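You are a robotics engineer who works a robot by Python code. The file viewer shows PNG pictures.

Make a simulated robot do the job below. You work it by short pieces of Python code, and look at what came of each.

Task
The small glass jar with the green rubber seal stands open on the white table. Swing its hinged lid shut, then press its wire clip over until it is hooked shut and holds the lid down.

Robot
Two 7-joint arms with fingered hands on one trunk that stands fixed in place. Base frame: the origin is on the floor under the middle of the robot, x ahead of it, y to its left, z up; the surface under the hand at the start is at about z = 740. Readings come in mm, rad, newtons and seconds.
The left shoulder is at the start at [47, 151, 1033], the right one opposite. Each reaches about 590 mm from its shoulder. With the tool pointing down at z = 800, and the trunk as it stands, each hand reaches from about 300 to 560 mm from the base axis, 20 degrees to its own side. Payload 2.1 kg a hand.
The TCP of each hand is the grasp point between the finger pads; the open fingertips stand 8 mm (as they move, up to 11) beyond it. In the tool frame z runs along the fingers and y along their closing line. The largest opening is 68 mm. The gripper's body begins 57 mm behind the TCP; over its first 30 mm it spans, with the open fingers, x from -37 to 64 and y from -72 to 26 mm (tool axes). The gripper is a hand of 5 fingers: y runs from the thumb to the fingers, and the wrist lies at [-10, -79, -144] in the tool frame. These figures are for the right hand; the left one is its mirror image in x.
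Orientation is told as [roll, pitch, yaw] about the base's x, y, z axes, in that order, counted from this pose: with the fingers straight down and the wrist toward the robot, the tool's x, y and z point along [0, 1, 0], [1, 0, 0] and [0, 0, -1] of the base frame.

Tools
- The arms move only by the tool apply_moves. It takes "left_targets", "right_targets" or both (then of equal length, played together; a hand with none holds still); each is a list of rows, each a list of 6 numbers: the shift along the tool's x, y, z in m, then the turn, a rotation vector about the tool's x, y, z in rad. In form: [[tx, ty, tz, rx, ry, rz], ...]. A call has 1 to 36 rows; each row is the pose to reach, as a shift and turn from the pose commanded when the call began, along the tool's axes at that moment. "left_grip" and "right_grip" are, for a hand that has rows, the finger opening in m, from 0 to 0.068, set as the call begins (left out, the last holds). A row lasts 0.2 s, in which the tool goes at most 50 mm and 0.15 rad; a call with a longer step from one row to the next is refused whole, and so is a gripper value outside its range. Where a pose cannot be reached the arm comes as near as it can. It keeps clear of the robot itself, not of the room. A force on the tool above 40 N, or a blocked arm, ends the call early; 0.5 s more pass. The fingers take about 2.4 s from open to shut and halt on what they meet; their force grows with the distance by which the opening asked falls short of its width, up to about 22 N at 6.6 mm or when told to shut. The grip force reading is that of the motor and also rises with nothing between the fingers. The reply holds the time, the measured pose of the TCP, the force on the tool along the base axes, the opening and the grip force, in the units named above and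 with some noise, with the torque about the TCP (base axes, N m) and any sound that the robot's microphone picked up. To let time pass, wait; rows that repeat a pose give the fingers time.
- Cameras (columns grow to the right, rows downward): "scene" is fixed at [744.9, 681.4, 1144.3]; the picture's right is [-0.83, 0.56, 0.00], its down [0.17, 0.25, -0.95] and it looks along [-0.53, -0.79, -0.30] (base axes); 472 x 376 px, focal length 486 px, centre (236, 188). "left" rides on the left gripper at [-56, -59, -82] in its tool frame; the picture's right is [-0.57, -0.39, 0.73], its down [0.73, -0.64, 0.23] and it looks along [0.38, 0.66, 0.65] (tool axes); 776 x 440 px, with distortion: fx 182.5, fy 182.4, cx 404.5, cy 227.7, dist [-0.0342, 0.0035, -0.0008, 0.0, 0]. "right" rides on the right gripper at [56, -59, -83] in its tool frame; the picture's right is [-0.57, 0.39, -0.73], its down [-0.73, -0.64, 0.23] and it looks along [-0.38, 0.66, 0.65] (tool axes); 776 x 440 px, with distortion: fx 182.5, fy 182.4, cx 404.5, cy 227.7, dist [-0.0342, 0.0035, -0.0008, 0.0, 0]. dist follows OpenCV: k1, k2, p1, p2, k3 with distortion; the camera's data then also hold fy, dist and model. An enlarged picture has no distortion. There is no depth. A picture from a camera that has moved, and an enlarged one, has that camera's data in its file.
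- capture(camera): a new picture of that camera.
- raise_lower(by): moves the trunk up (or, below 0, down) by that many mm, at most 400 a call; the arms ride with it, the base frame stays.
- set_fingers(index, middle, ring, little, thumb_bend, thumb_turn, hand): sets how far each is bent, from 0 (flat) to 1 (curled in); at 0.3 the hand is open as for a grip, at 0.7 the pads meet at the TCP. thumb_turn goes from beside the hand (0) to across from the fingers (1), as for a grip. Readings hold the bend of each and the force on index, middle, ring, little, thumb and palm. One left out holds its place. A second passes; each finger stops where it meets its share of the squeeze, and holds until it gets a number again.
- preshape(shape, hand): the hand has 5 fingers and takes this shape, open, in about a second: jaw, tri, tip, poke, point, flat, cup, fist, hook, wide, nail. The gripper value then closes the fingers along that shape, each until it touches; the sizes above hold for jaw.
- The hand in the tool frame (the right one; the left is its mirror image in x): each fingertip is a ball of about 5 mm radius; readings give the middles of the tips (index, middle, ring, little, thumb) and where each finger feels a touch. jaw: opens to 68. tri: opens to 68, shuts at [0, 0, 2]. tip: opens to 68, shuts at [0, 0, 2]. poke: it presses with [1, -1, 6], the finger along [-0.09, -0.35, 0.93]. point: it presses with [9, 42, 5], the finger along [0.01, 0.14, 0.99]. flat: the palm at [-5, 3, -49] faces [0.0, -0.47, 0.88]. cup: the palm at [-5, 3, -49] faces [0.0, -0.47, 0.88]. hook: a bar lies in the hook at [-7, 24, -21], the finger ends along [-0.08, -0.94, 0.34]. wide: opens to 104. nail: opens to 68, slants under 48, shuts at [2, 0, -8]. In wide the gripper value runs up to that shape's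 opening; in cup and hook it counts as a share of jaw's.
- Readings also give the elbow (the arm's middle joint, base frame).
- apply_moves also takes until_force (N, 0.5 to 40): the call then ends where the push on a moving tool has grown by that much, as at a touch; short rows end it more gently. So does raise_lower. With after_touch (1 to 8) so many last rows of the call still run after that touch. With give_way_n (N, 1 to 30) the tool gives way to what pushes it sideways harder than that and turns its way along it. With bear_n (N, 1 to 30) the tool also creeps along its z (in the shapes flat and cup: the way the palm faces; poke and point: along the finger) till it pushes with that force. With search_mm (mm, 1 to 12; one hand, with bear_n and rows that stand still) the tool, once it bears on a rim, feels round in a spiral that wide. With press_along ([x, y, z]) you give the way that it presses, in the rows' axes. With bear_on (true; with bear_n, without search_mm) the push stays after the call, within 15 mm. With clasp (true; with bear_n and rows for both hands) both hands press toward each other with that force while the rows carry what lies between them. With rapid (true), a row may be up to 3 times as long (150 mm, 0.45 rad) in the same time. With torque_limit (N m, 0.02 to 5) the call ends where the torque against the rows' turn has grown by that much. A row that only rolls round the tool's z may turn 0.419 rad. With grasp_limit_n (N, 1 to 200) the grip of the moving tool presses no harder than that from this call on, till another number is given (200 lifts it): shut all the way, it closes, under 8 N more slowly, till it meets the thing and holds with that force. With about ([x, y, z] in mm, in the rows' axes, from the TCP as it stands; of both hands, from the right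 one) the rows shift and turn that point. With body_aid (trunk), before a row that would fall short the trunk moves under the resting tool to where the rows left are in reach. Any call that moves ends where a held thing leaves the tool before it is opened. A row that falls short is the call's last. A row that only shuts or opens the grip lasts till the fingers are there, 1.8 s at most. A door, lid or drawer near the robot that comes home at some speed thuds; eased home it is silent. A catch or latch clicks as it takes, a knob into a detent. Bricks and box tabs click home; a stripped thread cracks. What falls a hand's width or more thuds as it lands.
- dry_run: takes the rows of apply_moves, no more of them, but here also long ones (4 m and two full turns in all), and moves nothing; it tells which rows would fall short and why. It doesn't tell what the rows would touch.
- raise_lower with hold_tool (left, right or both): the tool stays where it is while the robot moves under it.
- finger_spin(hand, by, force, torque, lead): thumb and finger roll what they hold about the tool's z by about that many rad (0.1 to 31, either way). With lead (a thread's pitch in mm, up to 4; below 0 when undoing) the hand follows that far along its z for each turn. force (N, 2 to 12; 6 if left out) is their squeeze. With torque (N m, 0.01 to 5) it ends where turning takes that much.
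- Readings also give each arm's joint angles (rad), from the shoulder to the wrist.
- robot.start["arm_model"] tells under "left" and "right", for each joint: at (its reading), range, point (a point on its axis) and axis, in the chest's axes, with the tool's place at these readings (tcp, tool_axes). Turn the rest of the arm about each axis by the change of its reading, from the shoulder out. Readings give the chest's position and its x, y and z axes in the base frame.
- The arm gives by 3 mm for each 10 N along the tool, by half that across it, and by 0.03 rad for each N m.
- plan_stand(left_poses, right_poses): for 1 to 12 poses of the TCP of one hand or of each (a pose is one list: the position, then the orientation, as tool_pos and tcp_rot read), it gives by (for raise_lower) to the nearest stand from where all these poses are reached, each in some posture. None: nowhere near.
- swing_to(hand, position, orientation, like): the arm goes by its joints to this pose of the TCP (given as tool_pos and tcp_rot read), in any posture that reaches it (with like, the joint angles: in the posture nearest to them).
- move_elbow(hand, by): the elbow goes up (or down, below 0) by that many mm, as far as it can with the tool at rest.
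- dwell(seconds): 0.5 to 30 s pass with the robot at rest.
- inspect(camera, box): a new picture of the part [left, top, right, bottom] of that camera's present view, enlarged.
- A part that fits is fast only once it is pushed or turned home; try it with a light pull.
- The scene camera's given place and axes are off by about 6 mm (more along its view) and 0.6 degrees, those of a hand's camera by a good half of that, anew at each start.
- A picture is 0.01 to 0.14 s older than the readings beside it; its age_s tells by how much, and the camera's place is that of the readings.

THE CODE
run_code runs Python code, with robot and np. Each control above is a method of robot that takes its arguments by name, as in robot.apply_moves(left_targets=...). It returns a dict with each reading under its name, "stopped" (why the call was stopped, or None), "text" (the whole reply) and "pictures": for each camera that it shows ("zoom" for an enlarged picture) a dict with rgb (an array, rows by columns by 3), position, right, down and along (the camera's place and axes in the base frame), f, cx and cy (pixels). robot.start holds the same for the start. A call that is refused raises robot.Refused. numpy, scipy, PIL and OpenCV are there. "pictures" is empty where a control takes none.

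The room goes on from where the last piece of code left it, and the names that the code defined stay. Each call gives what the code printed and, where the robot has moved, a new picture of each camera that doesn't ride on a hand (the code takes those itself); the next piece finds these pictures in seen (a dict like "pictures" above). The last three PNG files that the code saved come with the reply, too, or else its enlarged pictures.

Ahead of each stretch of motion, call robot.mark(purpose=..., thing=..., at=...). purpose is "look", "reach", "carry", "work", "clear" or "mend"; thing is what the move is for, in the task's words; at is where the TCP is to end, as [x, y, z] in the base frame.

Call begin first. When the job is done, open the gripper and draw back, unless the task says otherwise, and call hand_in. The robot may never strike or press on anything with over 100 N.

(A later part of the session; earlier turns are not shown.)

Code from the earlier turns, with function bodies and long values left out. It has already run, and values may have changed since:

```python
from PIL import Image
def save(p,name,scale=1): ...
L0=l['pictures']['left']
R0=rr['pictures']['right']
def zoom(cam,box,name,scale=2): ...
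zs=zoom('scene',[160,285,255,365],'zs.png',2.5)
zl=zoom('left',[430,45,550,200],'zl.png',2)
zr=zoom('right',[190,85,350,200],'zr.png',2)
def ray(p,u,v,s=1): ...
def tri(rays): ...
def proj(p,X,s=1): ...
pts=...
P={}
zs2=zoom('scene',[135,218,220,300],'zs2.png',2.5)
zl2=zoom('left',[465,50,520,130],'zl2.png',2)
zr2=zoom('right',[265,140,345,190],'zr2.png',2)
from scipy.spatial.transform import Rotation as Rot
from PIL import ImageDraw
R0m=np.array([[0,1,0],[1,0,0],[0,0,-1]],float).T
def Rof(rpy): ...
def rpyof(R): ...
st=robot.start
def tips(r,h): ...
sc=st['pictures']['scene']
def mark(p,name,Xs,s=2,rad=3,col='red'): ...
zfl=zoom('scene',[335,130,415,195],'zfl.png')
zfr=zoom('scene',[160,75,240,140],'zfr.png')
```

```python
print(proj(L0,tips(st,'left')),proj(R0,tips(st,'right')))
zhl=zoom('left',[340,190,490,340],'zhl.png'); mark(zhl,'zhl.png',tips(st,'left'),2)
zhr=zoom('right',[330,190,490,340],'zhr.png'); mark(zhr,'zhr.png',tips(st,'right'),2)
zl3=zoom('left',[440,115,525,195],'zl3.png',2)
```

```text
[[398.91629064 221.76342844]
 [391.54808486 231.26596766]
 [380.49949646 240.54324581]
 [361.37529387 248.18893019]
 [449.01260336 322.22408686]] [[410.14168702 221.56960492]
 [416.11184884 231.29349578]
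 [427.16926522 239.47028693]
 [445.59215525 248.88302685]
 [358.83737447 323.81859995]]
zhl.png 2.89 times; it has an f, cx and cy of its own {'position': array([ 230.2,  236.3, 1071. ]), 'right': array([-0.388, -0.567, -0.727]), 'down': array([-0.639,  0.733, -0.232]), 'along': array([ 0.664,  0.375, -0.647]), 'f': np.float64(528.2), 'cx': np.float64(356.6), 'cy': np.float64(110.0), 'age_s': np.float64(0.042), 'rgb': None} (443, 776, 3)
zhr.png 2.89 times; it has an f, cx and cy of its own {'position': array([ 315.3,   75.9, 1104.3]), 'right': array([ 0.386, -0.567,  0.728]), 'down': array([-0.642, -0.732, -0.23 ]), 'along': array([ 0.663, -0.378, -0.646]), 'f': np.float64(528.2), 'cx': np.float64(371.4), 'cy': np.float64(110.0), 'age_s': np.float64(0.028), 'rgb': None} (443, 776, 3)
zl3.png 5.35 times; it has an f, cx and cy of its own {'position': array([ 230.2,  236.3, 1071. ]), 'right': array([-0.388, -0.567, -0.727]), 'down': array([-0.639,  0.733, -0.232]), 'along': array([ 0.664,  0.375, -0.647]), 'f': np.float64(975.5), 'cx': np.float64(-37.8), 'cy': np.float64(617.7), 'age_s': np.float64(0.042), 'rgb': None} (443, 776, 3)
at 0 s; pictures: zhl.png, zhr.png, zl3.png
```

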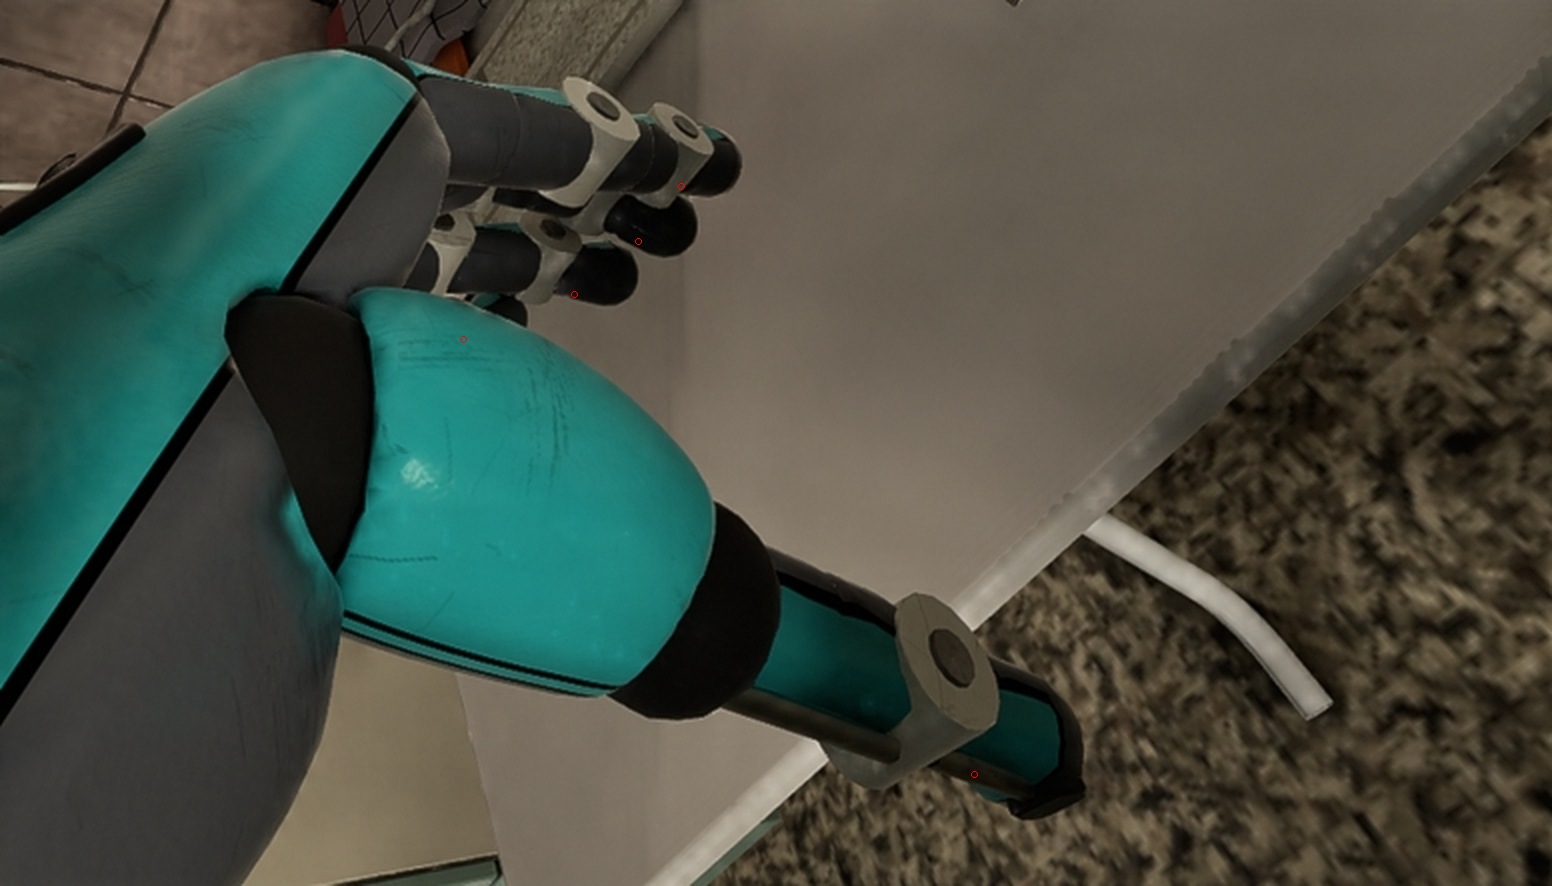

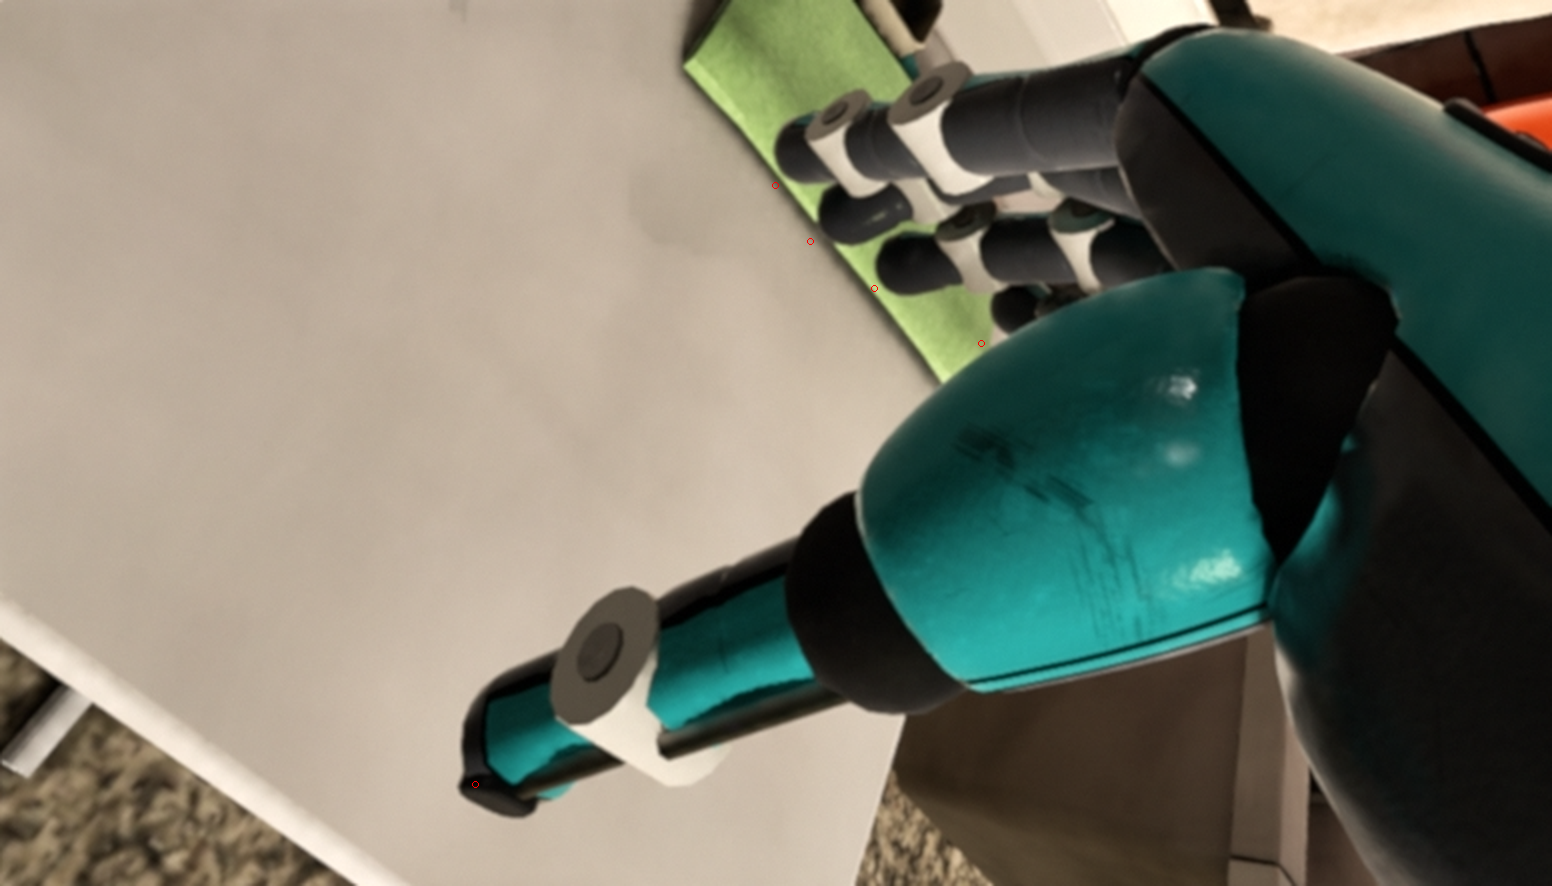

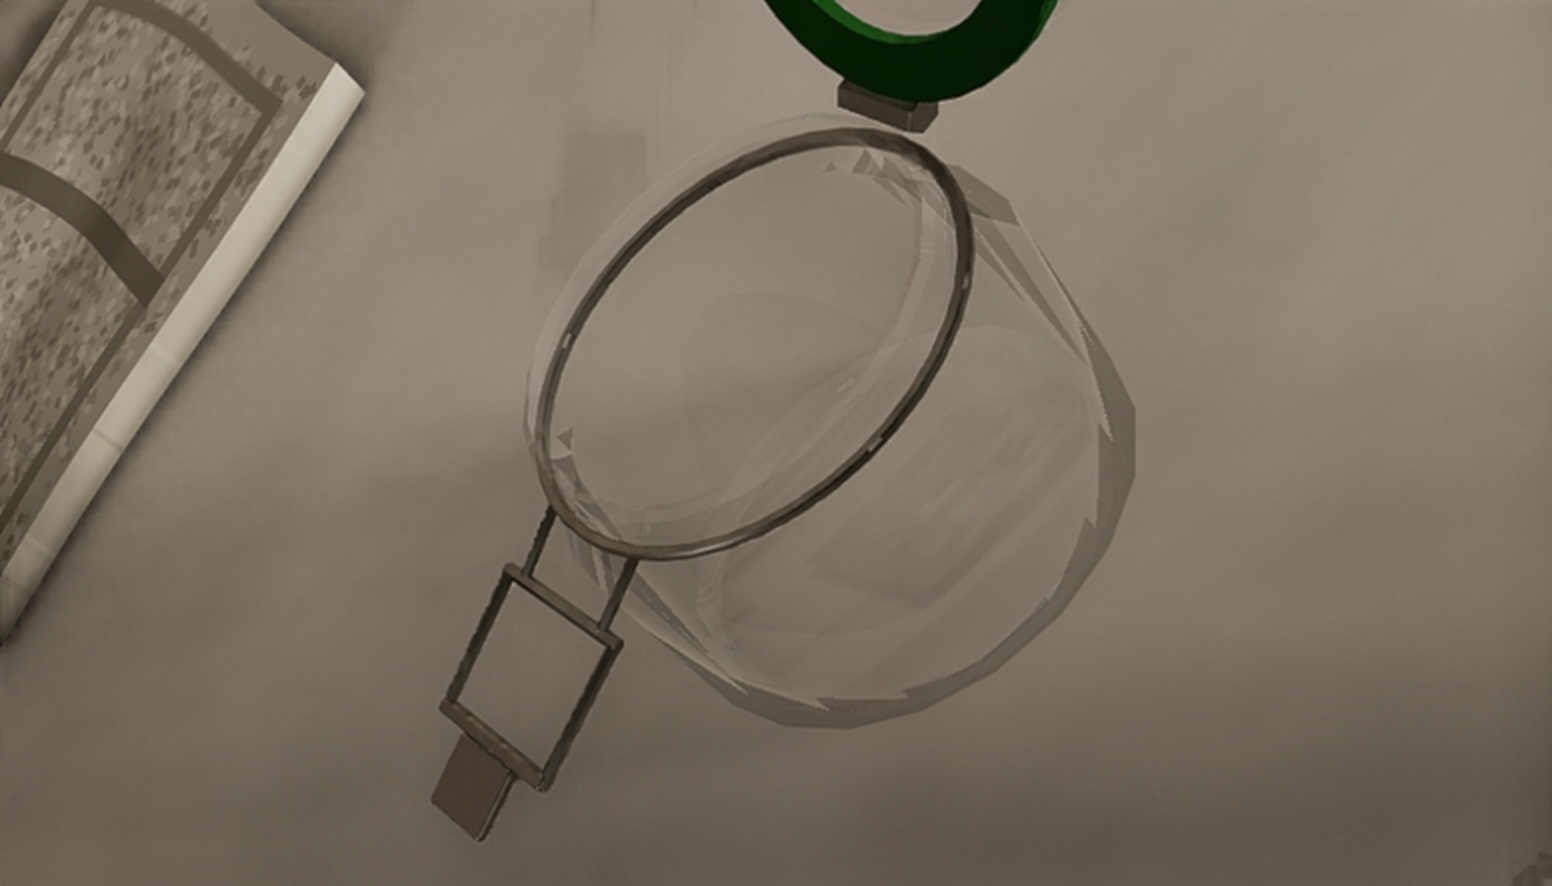

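```python
from scipy.optimize import least_squares
# camera corrections: in camera axes (t mm, rotvec)
def corr(p,c):
    M=np.stack([p['right'],p['down'],p['along']],1)
    U,_,Vt=np.linalg.svd(M);M=U@Vt
    q=dict(p);q['position']=np.array(p['position'])+M@c[:3]
    M2=M@Rot.from_rotvec(c[3:6]).as_matrix()
    q['right'],q['down'],q['along']=M2.T
    return q
nom=np.array([[4,38,2.2],[-6.7,38.7,3.1],[-17.8,39,-0.1],[-28,37.3,-12.7],[0,-38.9,1.1]])
def tipsn(r,h):
    n=nom*([-1,1,1] if h=='left' else [1,1,1])
    return np.array(r[h+'_tool_pos'])+n@Rof(r[h+'_tcp_rot']).T
TL,TR=tipsn(st,'left'),tipsn(st,'right')
known=[] # cam,pic,scale,uv,X,sigma mm
for i,uv in zip(range(5),[(190,722),(283,765),(395,762),(518,633),(848,587)]): known.append(('s',zfl,2.5,uv,TL[i],0.9))
for i,uv in zip([0,4],[(333,752),(933,668)]): known.append(('s',zfr,2.5,uv,TR[i],0.9))
for i,uv in zip([0,1,2,4],[(708,162),(666,226),(607,275),(1024,738)]): known.append(('l',zhl,2,uv,TL[i],0.6))
for i,uv in zip([0,1,2,4],[(808,150),(850,214),(906,265),(521,738)]): known.append(('r',zhr,2,uv,TR[i],0.6))
obs={}
l3={'A1':(510,568),'A2':(620,642),'B1':(445,704),'B2':(546,785),'T1':(432,799),'T2':(480,839),'S1':(553,508),'S2':(636,556)}
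for k in l3:
    a,b,c=pts[k]
    if k[0]=='S': continue
    obs[k]=[('s',zs,2.5,a),('r',zr,2,b),('l',zl3,2,l3[k])]
obs['L1']=[('s',zs2,2.5,(413,127)),('l',zl2,2,(679,108)),('r',zr2,2,(1262,380))]
obs['L2']=[('s',zs2,2.5,(568,93)),('l',zl2,2,(799,107)),('r',zr2,2,(1073,494))]
obs['L1b']=[('s',zs2,2.5,(398,127)),('l',zl2,2,(705,82)),('r',zr2,2,(1287,432))]
obs['L2b']=[('l',zl2,2,(831,82)),('r',zr2,2,(1105,552))]
obs['L2c']=[('l',zl2,2,(835,252)),('r',zr2,2,(942,558))]
obs['L2d']=[('l',zl2,2,(803,274)),('r',zr2,2,(915,505))]
obs['H1']=[('s',zs,2.5,(252,88)),('l',zl3,2,(848,95))]
obs['H2']=[('s',zs,2.5,(372,54)),('l',zl3,2,(925,114)),('r',zr2,2,(340,495))]
obs['C1']=[('l',zl3,2,(335,63)),('r',zr,2,(1362,431))]
obs['C2']=[('l',zl3,2,(364,93)),('r',zr,2,(1348,447))]
def perp(q,uv,s,X):
    d=(X-q['position'])@q['along']
    return (proj(q,X,s)-np.array(uv))/s/q['f']*d
def BA():
    keys=list(obs)
    X0=np.concatenate([tri([ray(p,*uv,s) for c,p,s,uv in obs[k]])[0] for k in keys])
    def res(x):
        C={'s':x[0:6],'l':x[6:12],'r':x[12:18]};out=[]
        out+=list(C['s']/[5,5,8,.008,.008,.008]);out+=list(C['l']/[3,3,4,.005,.005,.005]);out+=list(C['r']/[3,3,4,.005,.005,.005])
        for c,p,s,uv,X,sg in known: out+=list(perp(corr(p,C[c]),uv,s,X)/sg)
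        for i,k in enumerate(keys):
            X=x[18+3*i:21+3*i]
            for c,p,s,uv in obs[k]: out+=list(perp(corr(p,C[c]),uv,s,X)/0.7)
        return np.array(out)
    so=least_squares(res,np.r_[np.zeros(18),X0],x_scale=np.r_[[1,1,1,.002,.002,.002]*3,np.ones(len(X0))])
    x=so.x;cov=np.linalg.inv(so.jac.T@so.jac);sd=np.sqrt(np.diag(cov))
    C={'s':x[0:6],'l':x[6:12],'r':x[12:18]}
    print('cost',so.cost,len(so.fun)-len(x));print({k:v.round(4) for k,v in C.items()})
    P={k:x[18+3*i:21+3*i] for i,k in enumerate(keys)}
    for i,k in enumerate(keys): print(k,P[k].round(1),sd[18+3*i:21+3*i].round(1))
    return C,P
np.set_printoptions(suppress=True,linewidth=160)
C,P=BA()
```

```text
cost 10.477775860404583 66
{'s': array([-3.8003, -5.2433, -1.7208,  0.0052, -0.0051, -0.0013]), 'l': array([-3.4959,  2.2397, -1.2315, -0.002 , -0.0023,  0.0053]), 'r': array([-3.9959,  3.5621,  1.1617, -0.0042, -0.0016, -0.0013])}
A1 [494.4 224.4 801.5] [1.1 0.9 1.1]
A2 [463.4 224.4 801.6] [1.  0.8 1.1]
B1 [494.4 249.3 792.2] [1.1 0.9 1.1]
B2 [463.6 249.3 792.5] [1.  0.8 1.1]
T1 [486.6 263.8 787.5] [1.1 0.9 1.1]
T2 [471.7 263.6 787.1] [1.1 0.9 1.1]
L1 [489.2 103.1 895.8] [0.9 0.7 0.9]
L2 [468.5 103.1 895.8] [0.8 0.7 0.8]
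L1b [489.3  99.2 894.5] [0.9 0.7 0.9]
L2b [468.7  98.9 894. ] [1.2 0.8 1.3]
L2c [468.5 106.3 878.6] [1.2 0.8 1.3]
L2d [468.9 110.1 880.2] [1.2 0.7 1.3]
H1 [486.7 143.2 815.2] [1.  1.  1.1]
H2 [471.1 142.7 815.2] [0.9 0.8 1. ]
C1 [695.3 151.1 753.7] [3.4 1.2 2.8]
C2 [697.3 151.1 740.9] [3.5 1.2 3. ]
at 0 s; pictures: none, as the robot has not moved
```

```python
def circ(c,r,a=(1,0,0),b=(0,1,0),n=72):
    t=np.linspace(0,2*np.pi,n+1)[:,None];return np.array(c)+r*np.cos(t)*np.array(a)+r*np.sin(t)*np.array(b)
def over(p,c,name,curves,s=2,pts_=()):
    q=corr(p,C[c])
    im=Image.fromarray(p['rgb'].astype(np.uint8)); im=im.resize((int(im.width*s),int(im.height*s)),Image.LANCZOS)
    d=ImageDraw.Draw(im)
    for cv in curves: d.line([tuple(x) for x in proj(q,cv,s)],fill='red',width=1)
    for X in pts_:
        u,v=proj(q,X,s); d.ellipse([u-3,v-3,u+3,v+3],outline='yellow')
    im.save(name)
def onz(p,c,uv,s,z):
    o,d=ray(corr(p,C[c]),*uv,s);return o+d*(z-o[2])/d[2]
def onx(p,c,uv,s,x):
    o,d=ray(corr(p,C[c]),*uv,s);return o+d*(x-o[0])/d[0]
ringobs=[('s',zs,2.5,uv) for uv in [(155,290),(773,262),(480,112),(440,442),(250,400),(700,380),(240,172),(700,160)]]+[('l',zl3,2,uv) for uv in [(543,440),(965,240),(660,552),(850,135),(700,192),(875,445)]]+[('r',zr,2,uv) for uv in [(506,425),(946,560),(640,322),(810,660),(600,585),(850,397)]]
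def fitc(ob,x0):
    def res(x): return [np.linalg.norm(onz(p,c,uv,s,x[2])[:2]-x[:2])-x[3] for c,p,s,uv in ob]
    so=least_squares(res,x0);print(so.x.round(1),so.fun.round(1));return so.x
ring=fitc(ringobs,[479,180,807,36])
cx,cy=ring[:2]
H=np.array([479,143,815.2])
u=(P['L2']-P['L2d']);print(np.degrees(np.arctan2(u[2],u[1])))
a=np.radians(114.6);u=np.array([0,np.cos(a),np.sin(a)]);n=np.array([0,-np.sin(a),np.cos(a)])
for k in ['L1','L2','L1b','L2b','L2c','L2d']: print(k,((P[k]-H)@u).round(1),((P[k]-H)@n).round(1))
cur=[circ([cx,cy,ring[2]],ring[3]),circ([cx,cy,813],34),circ([cx,cy,795],40),circ([cx,cy,746],40),circ([cx,cy,740],37),
     circ(H+u*37.5-n*2,35,b=u),circ(H+u*37.5+n*8,34,b=u)]
over(zs,'s','o1.png',cur,2.5);over(zr,'r','o2.png',cur,2);over(zl,'l','o3.png',cur,2)
```

```text
[478.8 179.2 807.3  34.6] [ 0.2 -0.2  0.1  0.1 -0.5  0.8  0.3  0.  -0.1 -0.1 -0.3  0.3 -0.5  0.1 -0.4 -0.1 -0.  -0.2  0.1  0.4]
114.28854996904685
L1 89.9 2.7
L2 89.9 2.7
L1b 90.4 6.8
L2b 90.0 7.3
L2c 72.9 7.0
L2d 72.8 2.8
at 0 s; pictures: o1.png, o2.png, o3.png
```

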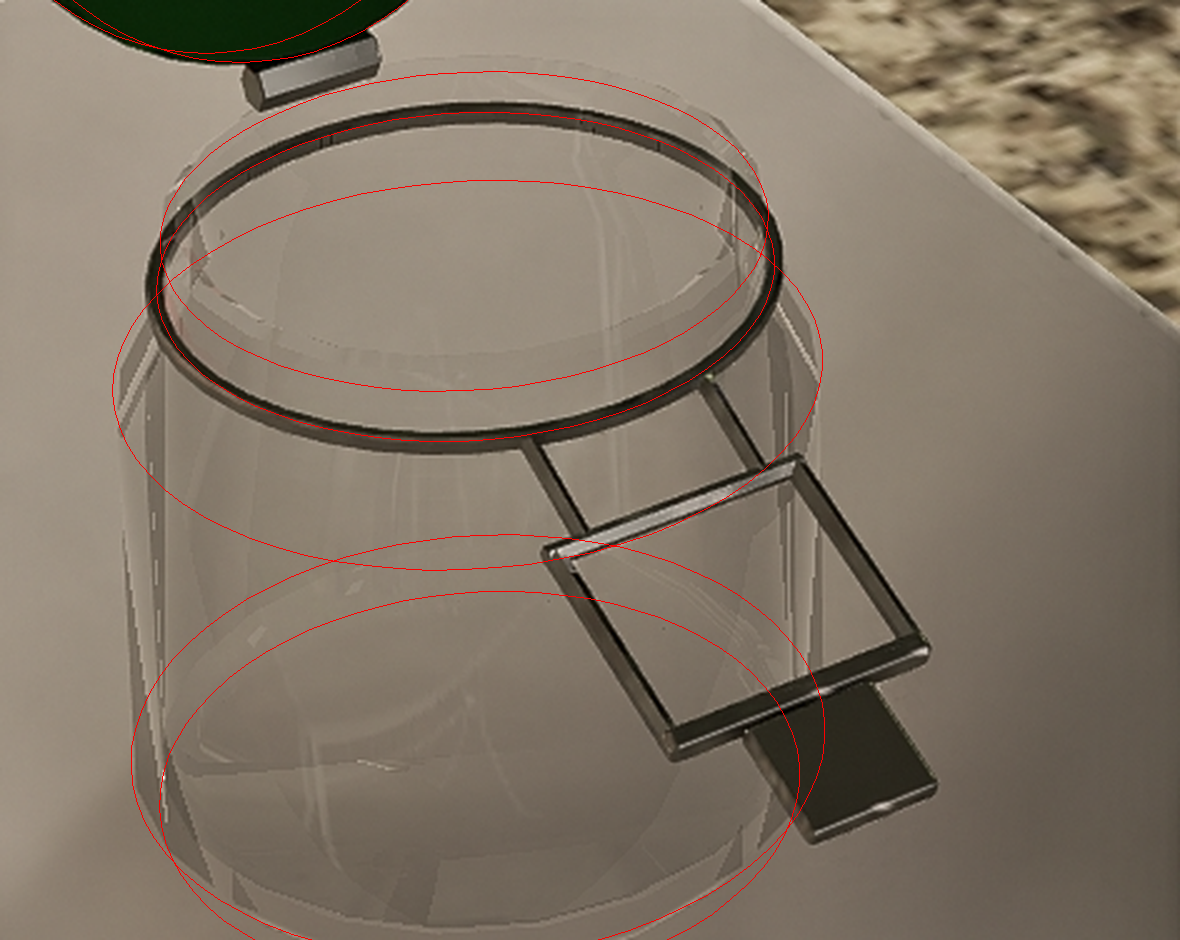

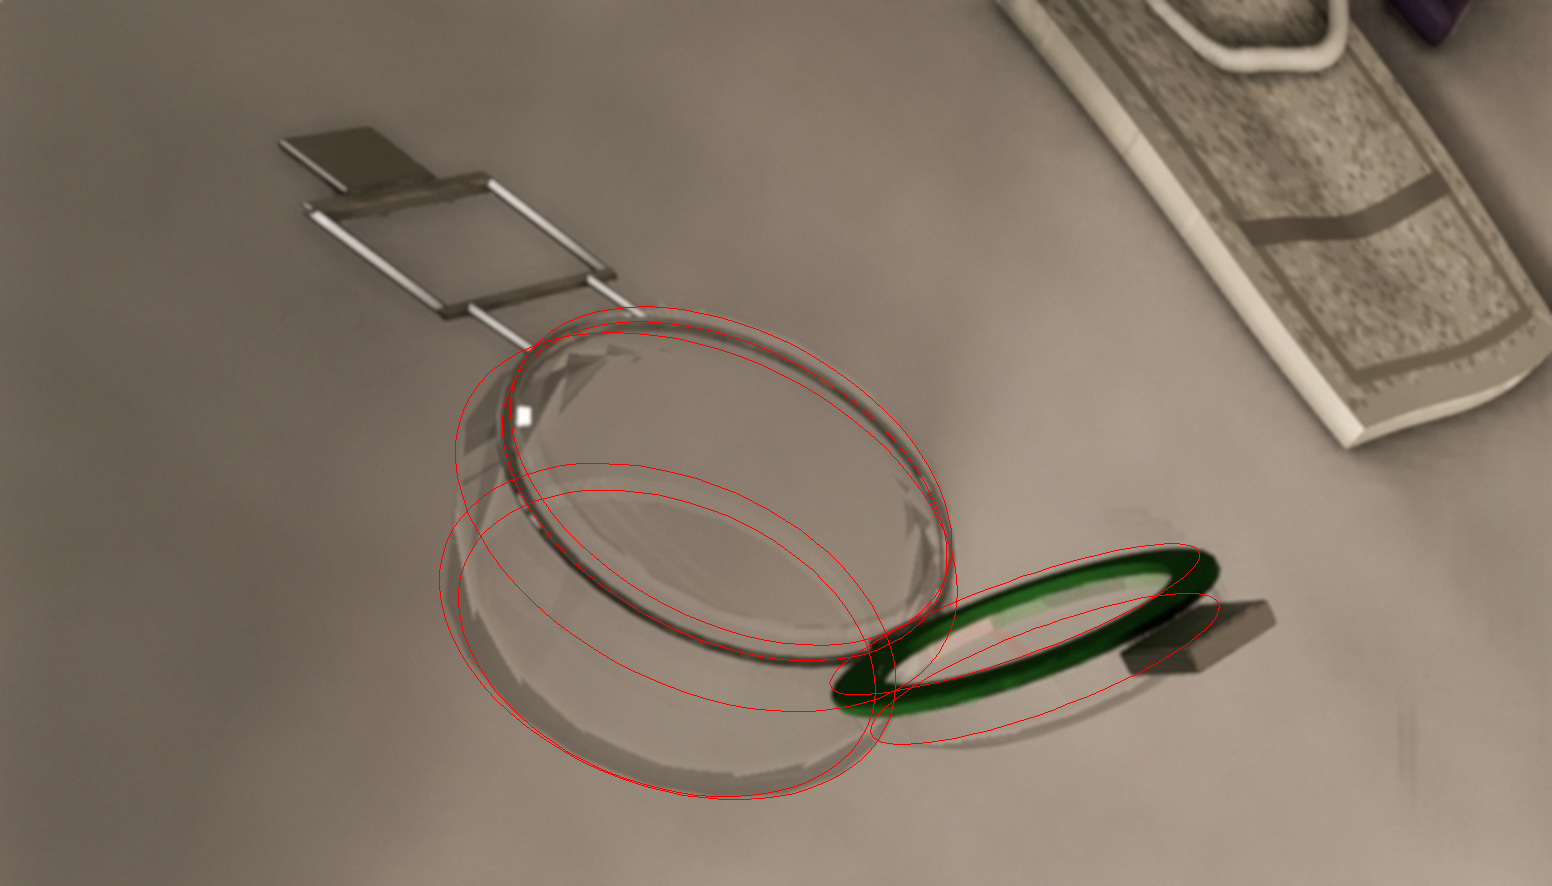

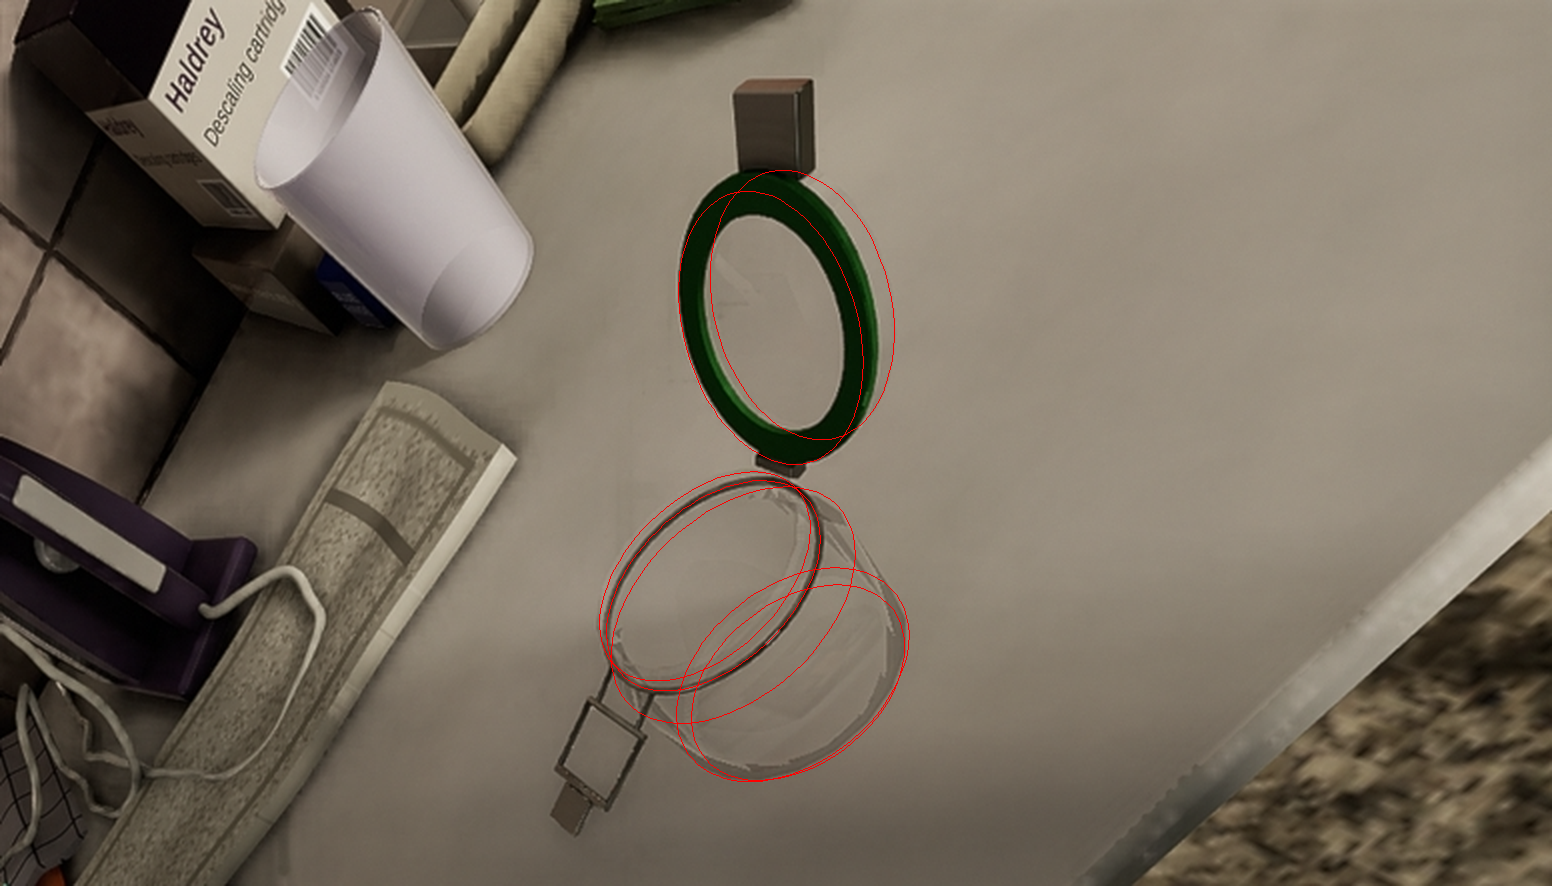

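```python
Rr=Rof(st['right_tcp_rot']);pr=np.array(st['right_tool_pos'])
for k,a,b in [('iDIP',(386,658),(835,112)),('iPIP',(433,503),(926,90)),('iMCP',(490,215),(1195,85)),('tIP',(934,552),(600,651)),('tMCP',(850,360),(897,600))]:
    X,e=tri([ray(corr(zfr,C['s']),*a,2.5),ray(corr(zhr,C['r']),*b,2)]);print(k,(Rr.T@(X-pr)).round(1),e)
print('table edge',onz(zs,'s',(765,0),2.5,740),onz(zs,'s',(1179,330),2.5,740),onz(zhl,'l',(1100,470),2,740))
def ori(yaw,tilt,roll):
    # tilt: fingers forward; roll about the heading
    return (Rot.from_euler('z',yaw,degrees=True)*Rot.from_euler('x',roll,degrees=True)*Rot.from_euler('y',-tilt,degrees=True)).as_matrix()@R0m
def pose6(p,R): return [float(x) for x in p]+[float(x) for x in rpyof(R)]
def lidpt(ang,r,nn,x=479):
    a=np.radians(ang);return np.array([x,H[1]+r*np.cos(a)-nn*np.sin(a),H[2]+r*np.sin(a)+nn*np.cos(a)])
A=np.array([479,224.4,801.5])
def clippt(ang,r,nn,x=479):
    a=np.radians(ang);return np.array([x,A[1]+r*np.cos(a)-nn*np.sin(a),A[2]+r*np.sin(a)+nn*np.cos(a)])
tipR=np.array([4,38,2.2])
for tilt in (15,25,35,45):
    R=ori(35,tilt,0)
    ps=[pose6(lidpt(a,r,15)-R@tipR,R) for a,r in [(120,62),(90,62),(45,55),(0,44)]]
    try: print(tilt,robot.plan_stand(right_poses=ps)['text'])
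    except robot.Refused as e: print(e)
tipL=np.array([-3,20,-8.])
for roll in (0,-20,-30):
    R=ori(0,0,roll)
    ps=[pose6(q-R@tipL,R) for q in [lidpt(75,83,-2),lidpt(5,83,-2),clippt(-30,52,-6),clippt(110,35,-6)]]
    print(roll,R[:,2].round(2),robot.plan_stand(left_poses=ps)['text'])
```

```text
iDIP [ 9.9 34.3 -8.3] [0.2, 0.2]
iPIP [ 11.1  28.7 -24. ] [0.4, 0.4]
iMCP [  7.4  19.1 -52.3] [0.6, 0.6]
tIP [  7.3 -34.8 -13.1] [0.2, 0.2]
tMCP [  2.4 -27.1 -34.2] [0.0, 0.0]
table edge [353.26668494  40.41044196 740.        ] [354.97019024 146.34454147 740.        ] [357.38986198 358.89532464 740.        ]
15 by: -100.0
25 by: -100.0
35 by: -200.0
45 by: -200.0
0 [ 0.  0. -1.] by: -100.0
-20 [ 0.   -0.34 -0.94] by: -100.0
-30 [ 0.   -0.5  -0.87] by: -100.0
at 0 s; pictures: scene
```

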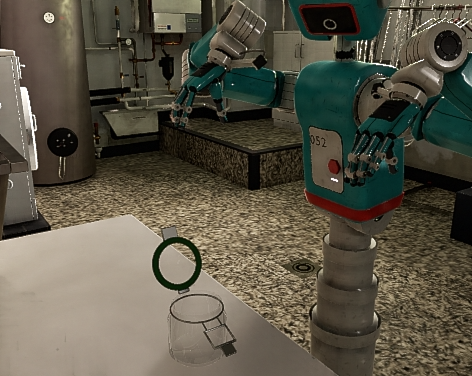

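```python
AM=st['arm_model']
ch_p=np.array(st['chest position']);ch_R=np.array(st['chest axes']).T
def fk(h,q,cp,cR):
    m=AM[h];R=np.eye(3);t=np.zeros(3);J=[]
    for i in range(7):
        pt=np.array(m['point'][i]);ax=np.array(m['axis'][i]);ax=ax/np.linalg.norm(ax)
        J.append(cp+cR@(R@pt+t))
        Ri=Rot.from_rotvec(ax*(q[i]-m['at'][i])).as_matrix()
        t=t+R@(pt-Ri@pt);R=R@Ri
    return cp+cR@(R@np.array(m['tcp'])+t),cR@R@np.array(m['tool_axes']).T,np.array(J)
for h in ('left','right'):
    p,R,J=fk(h,st[h+'_joint angles'],ch_p,ch_R);print(h,p.round(1),rpyof(R).round(3),J.round(0).tolist())
def ik(h,p,R,q0,cp,cR,w=1.0):
    rg=np.array(AM[h]['range']);q0=np.clip(q0,rg[:,0]+.011,rg[:,1]-.011)
    def res(q):
        pp,RR,_=fk(h,q,cp,cR)
        return np.r_[pp-p,200*Rot.from_matrix(R.T@RR).as_rotvec(),w*(q-q0)]
    so=least_squares(res,q0,bounds=(rg[:,0]+.01,rg[:,1]-.01))
    return so.x,np.linalg.norm(so.fun[:6])
for dz in (-100,-150):
  for yaw in (30,45):
    for tilt in (20,30,40):
        R=ori(yaw,tilt,0);q=np.array(st['right_joint angles'])
        for a,r in [(120,65),(0,44)]:
            q,e=ik('right',lidpt(a,r,15)-R@tipR,R,q,ch_p+[0,0,dz],ch_R)
            J=fk('right',q,ch_p+[0,0,dz],ch_R)[2]
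            print(dz,yaw,tilt,a,q.round(2),round(e,1),'elb',J[3].round(0),'wr',J[5].round(0))
```

```text
left [284.2 290.  989.9] [ 0.002 -0.003 -0.   ] [[47.0, 91.0, 1032.0], [47.0, 150.0, 1032.0], [45.0, 214.0, 1020.0], [61.0, 368.0, 1007.0], [114.0, 361.0, 1051.0], [204.0, 300.0, 1133.0], [238.0, 300.0, 1090.0]]
right [ 369.8   17.9 1023.1] [ 0.001 -0.003  0.   ] [[46.0, -93.0, 1032.0], [46.0, -152.0, 1032.0], [109.0, -166.0, 1044.0], [259.0, -175.0, 1083.0], [286.0, -118.0, 1114.0], [290.0, 8.0, 1167.0], [323.0, 8.0, 1123.0]]
-100 30 20 120 [ 1.63  0.22 -1.36  1.51 -2.36  1.05 -2.26] 0.0 elb [ 265. -176.  924.] wr [347.   5. 961.]
-100 30 20 0 [ 1.59 -0.19 -1.43  1.05 -2.48  0.94 -2.22] 0.0 elb [255. -86. 914.] wr [347.  95. 927.]
-100 30 30 120 [ 1.56  0.29 -1.4   1.63 -2.64  0.95 -2.08] 0.0 elb [ 262. -190.  908.] wr [335.  -2. 932.]
-100 30 30 0 [ 1.5  -0.12 -1.46  1.19 -2.79  0.88 -2.01] 0.0 elb [ 257. -100.  894.] wr [335.  88. 898.]
-100 30 40 120 [ 1.54  0.32 -1.47  1.66 -2.85  0.85 -1.91] 10.6 elb [ 259. -197.  902.] wr [332.  -8. 911.]
-100 30 40 0 [ 2.07 -0.39 -2.48  1.23 -2.85  0.7  -0.68] 1.3 elb [236. -54. 986.] wr [327.  84. 868.]
-100 45 20 120 [ 1.56  0.27 -1.23  1.4  -2.08  0.9  -2.77] 0.0 elb [ 263. -187.  911.] wr [376. -25. 961.]
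-100 45 20 0 [ 1.53 -0.12 -1.31  0.99 -2.21  0.77 -2.73] 0.0 elb [ 259. -101.  905.] wr [376.  64. 927.]
-100 45 30 120 [ 1.52  0.36 -1.33  1.52 -2.27  0.66 -2.57] 0.0 elb [ 258. -205.  902.] wr [365. -36. 932.]
-100 45 30 0 [ 1.46 -0.04 -1.36  1.14 -2.47  0.6  -2.49] 0.0 elb [ 259. -119.  887.] wr [365.  54. 898.]
-100 45 40 120 [ 1.42  0.4  -1.34  1.57 -2.6   0.49 -2.34] 0.0 elb [ 251. -214.  882.] wr [359. -42. 901.]
-100 45 40 0 [ 1.32 -0.01 -1.31  1.19 -2.83  0.47 -2.3 ] 0.0 elb [ 252. -125.  859.] wr [359.  47. 867.]
-150 30 20 120 [ 1.73  0.19 -1.27  1.45 -2.24  1.14 -2.36] 0.0 elb [ 265. -169.  899.] wr [347.   5. 961.]
-150 30 20 0 [ 1.71 -0.21 -1.35  1.02 -2.36  1.02 -2.31] 0.0 elb [255. -82. 891.] wr [347.  95. 927.]
-150 30 30 120 [ 1.67  0.27 -1.32  1.6  -2.48  1.02 -2.17] 0.0 elb [ 264. -186.  884.] wr [335.  -2. 932.]
-150 30 30 0 [ 1.63 -0.13 -1.4   1.2  -2.64  0.95 -2.09] 0.0 elb [260. -99. 872.] wr [335.  88. 898.]
-150 30 40 120 [ 1.59  0.31 -1.36  1.69 -2.78  0.93 -2.  ] 0.0 elb [ 261. -195.  865.] wr [327.  -6. 901.]
-150 30 40 0 [ 1.76 -0.09 -1.73  1.29 -2.85  0.83 -1.59] 0.0 elb [ 262. -108.  892.] wr [327.  83. 867.]
-150 45 20 120 [ 1.65  0.22 -1.13  1.34 -2.01  1.03 -2.83] 0.0 elb [ 265. -177.  884.] wr [376. -25. 961.]
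-150 45 20 0 [ 1.64 -0.15 -1.21  0.96 -2.13  0.88 -2.79] 0.0 elb [259. -96. 881.] wr [376.  64. 927.]
-150 45 30 120 [ 1.6   0.32 -1.21  1.49 -2.14  0.8  -2.68] 0.0 elb [ 261. -199.  871.] wr [365. -36. 932.]
-150 45 30 0 [ 1.56 -0.05 -1.27  1.15 -2.35  0.72 -2.58] 0.0 elb [ 263. -117.  861.] wr [365.  54. 898.]
-150 45 40 120 [ 1.55  0.39 -1.29  1.58 -2.4   0.58 -2.45] 0.0 elb [ 256. -213.  859.] wr [359. -42. 901.]
-150 45 40 0 [ 1.46  0.   -1.29  1.25 -2.66  0.57 -2.36] 0.0 elb [ 261. -128.  838.] wr [359.  47. 867.]
at 0 s; pictures: none, as the robot has not moved
```

```python
for roll in (-15,-25):
    R=ori(0,0,roll);q=np.array(st['left_joint angles'])
    for X in [lidpt(75,83,-2),lidpt(5,83,-2),clippt(-30,52,-6),clippt(110,35,-6)]:
        q,e=ik('left',X-R@tipL,R,q,ch_p+[0,0,-100],ch_R);J=fk('left',q,ch_p+[0,0,-100],ch_R)[2]
        print(roll,q.round(2),round(e,1),J[3].round(0),J[5].round(0))
robot.mark(purpose='reach',thing='hinged lid of the glass jar',at=[460,170,895])
r=robot.preshape(shape='hook',hand='left')
r=robot.raise_lower(by=-100)
print(r['text'])
last=r
zhl2=zoom('left',[300,130,540,330],'zhl2.png',2)
zfl2=zoom('scene',[300,180,440,300],'zfl2.png',2.5)
```

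```text
-15 [ 1.3   0.46 -0.29  1.42  0.77 -1.77  0.4 ] 0.0 [239. 241. 878.] [ 380.  214. 1023.]
-15 [ 1.04  0.59 -0.18  1.39  0.82 -1.56  0.2 ] 0.0 [208. 268. 840.] [380. 274. 948.]
-15 [ 0.93  0.64 -0.12  1.22  0.87 -1.4   0.01] 0.0 [193. 277. 828.] [380. 314. 898.]
-15 [ 1.09  0.58 -0.19  1.4   0.81 -1.61  0.24] 0.0 [214. 265. 847.] [380. 266. 964.]
-25 [ 1.25  0.48 -0.22  1.41  0.88 -1.71  0.44] 0.0 [235. 246. 871.] [ 380.  236. 1013.]
-25 [ 1.02  0.59 -0.1   1.32  0.94 -1.53  0.2 ] 0.0 [205. 269. 837.] [380. 295. 938.]
-25 [ 0.94  0.62 -0.05  1.11  0.99 -1.39 -0.04] 0.0 [194. 277. 830.] [380. 336. 888.]
-25 [ 1.06  0.58 -0.11  1.34  0.93 -1.57  0.24] 0.0 [211. 267. 844.] [380. 287. 954.]
clock: 3.4
left_tool_pos: [288.0, 291.8, 887.5]
left_tcp_rot: [-0.002, 0.002, 0.001]
left_wrist_force: [0.9, -0.8, 0.0]
left_wrist_torque: [-0.01, 0.04, 0.01]
left_gripper_width: 40.1
left_grip_force: 0.0
left_shape: hook
left_bend: [0.59, 0.53, 0.57, 0.67, 0.72, 0.13]
left_finger forces: [0.0, 0.0, 0.0, 0.1, 0.0, 0.0]
left_fingertips: [[-5.5, 22.7, -11.7], [8.0, 23.3, -7.2], [18.3, 21.5, -10.1], [30.4, 14.4, -20.1], [-32.7, 32.3, -27.2]]
left_joint angles: [0.318, 1.25, 0.684, 2.225, 1.431, -1.848, 0.45]
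left_elbow: [88.1, 366.1, 881.4]
right_tool_pos: [373.7, 20.0, 923.2]
right_tcp_rot: [-0.001, 0.003, -0.002]
right_wrist_force: [-0.3, -0.8, 0.0]
right_wrist_torque: [0.03, 0.02, -0.01]
right_gripper_width: 68.1
right_grip_force: 0.0
right_shape: jaw
right_bend: [0.3, 0.3, 0.3, 0.3, 0.3, 0.97]
right_finger forces: [0.0, 0.0, 0.1, 0.1, 0.1, 0.0]
right_fingertips: [[3.9, 38.2, 2.1], [-6.4, 38.8, 3.7], [-17.0, 39.2, -0.2], [-27.8, 36.4, -12.0], [-0.1, -39.1, 1.2]]
right_joint angles: [2.101, 0.264, -1.34, 1.733, -1.843, 1.758, -1.731]
right_elbow: [264.9, -185.8, 1007.5]
trunk travel left (down, up): [-174.0, 730.0]
chest position: [45.9, 0.9, 934.7]
chest axes: [[0.9816, -0.0003, -0.1909], [0.0, 1.0, -0.0018], [0.1909, 0.0017, 0.9816]]
zhl2.png 2.15 times; it has an f, cx and cy of its own {'position': array([229.5, 236.2, 970.2]), 'right': array([-0.388, -0.566, -0.727]), 'down': array([-0.641,  0.733, -0.229]), 'along': array([ 0.662,  0.377, -0.648]), 'f': np.float64(392.2), 'cx': np.float64(352.7), 'cy': np.float64(215.4), 'age_s': np.float64(0.049), 'rgb': None} (443, 776, 3)
zfl2.png 3.13 times; it has an f, cx and cy of its own {'position': array([ 744.9,  681.4, 1144.3]), 'right': array([-0.831,  0.557,  0.   ]), 'down': array([ 0.169,  0.252, -0.953]), 'along': array([-0.53 , -0.792, -0.303]), 'f': np.float64(1521.1), 'cx': np.float64(-183.9), 'cy': np.float64(25.1), 'age_s': np.float64(0.051), 'rgb': None} (376, 472, 3)
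at 3 s; pictures: scene, zhl2.png, zfl2.png
```

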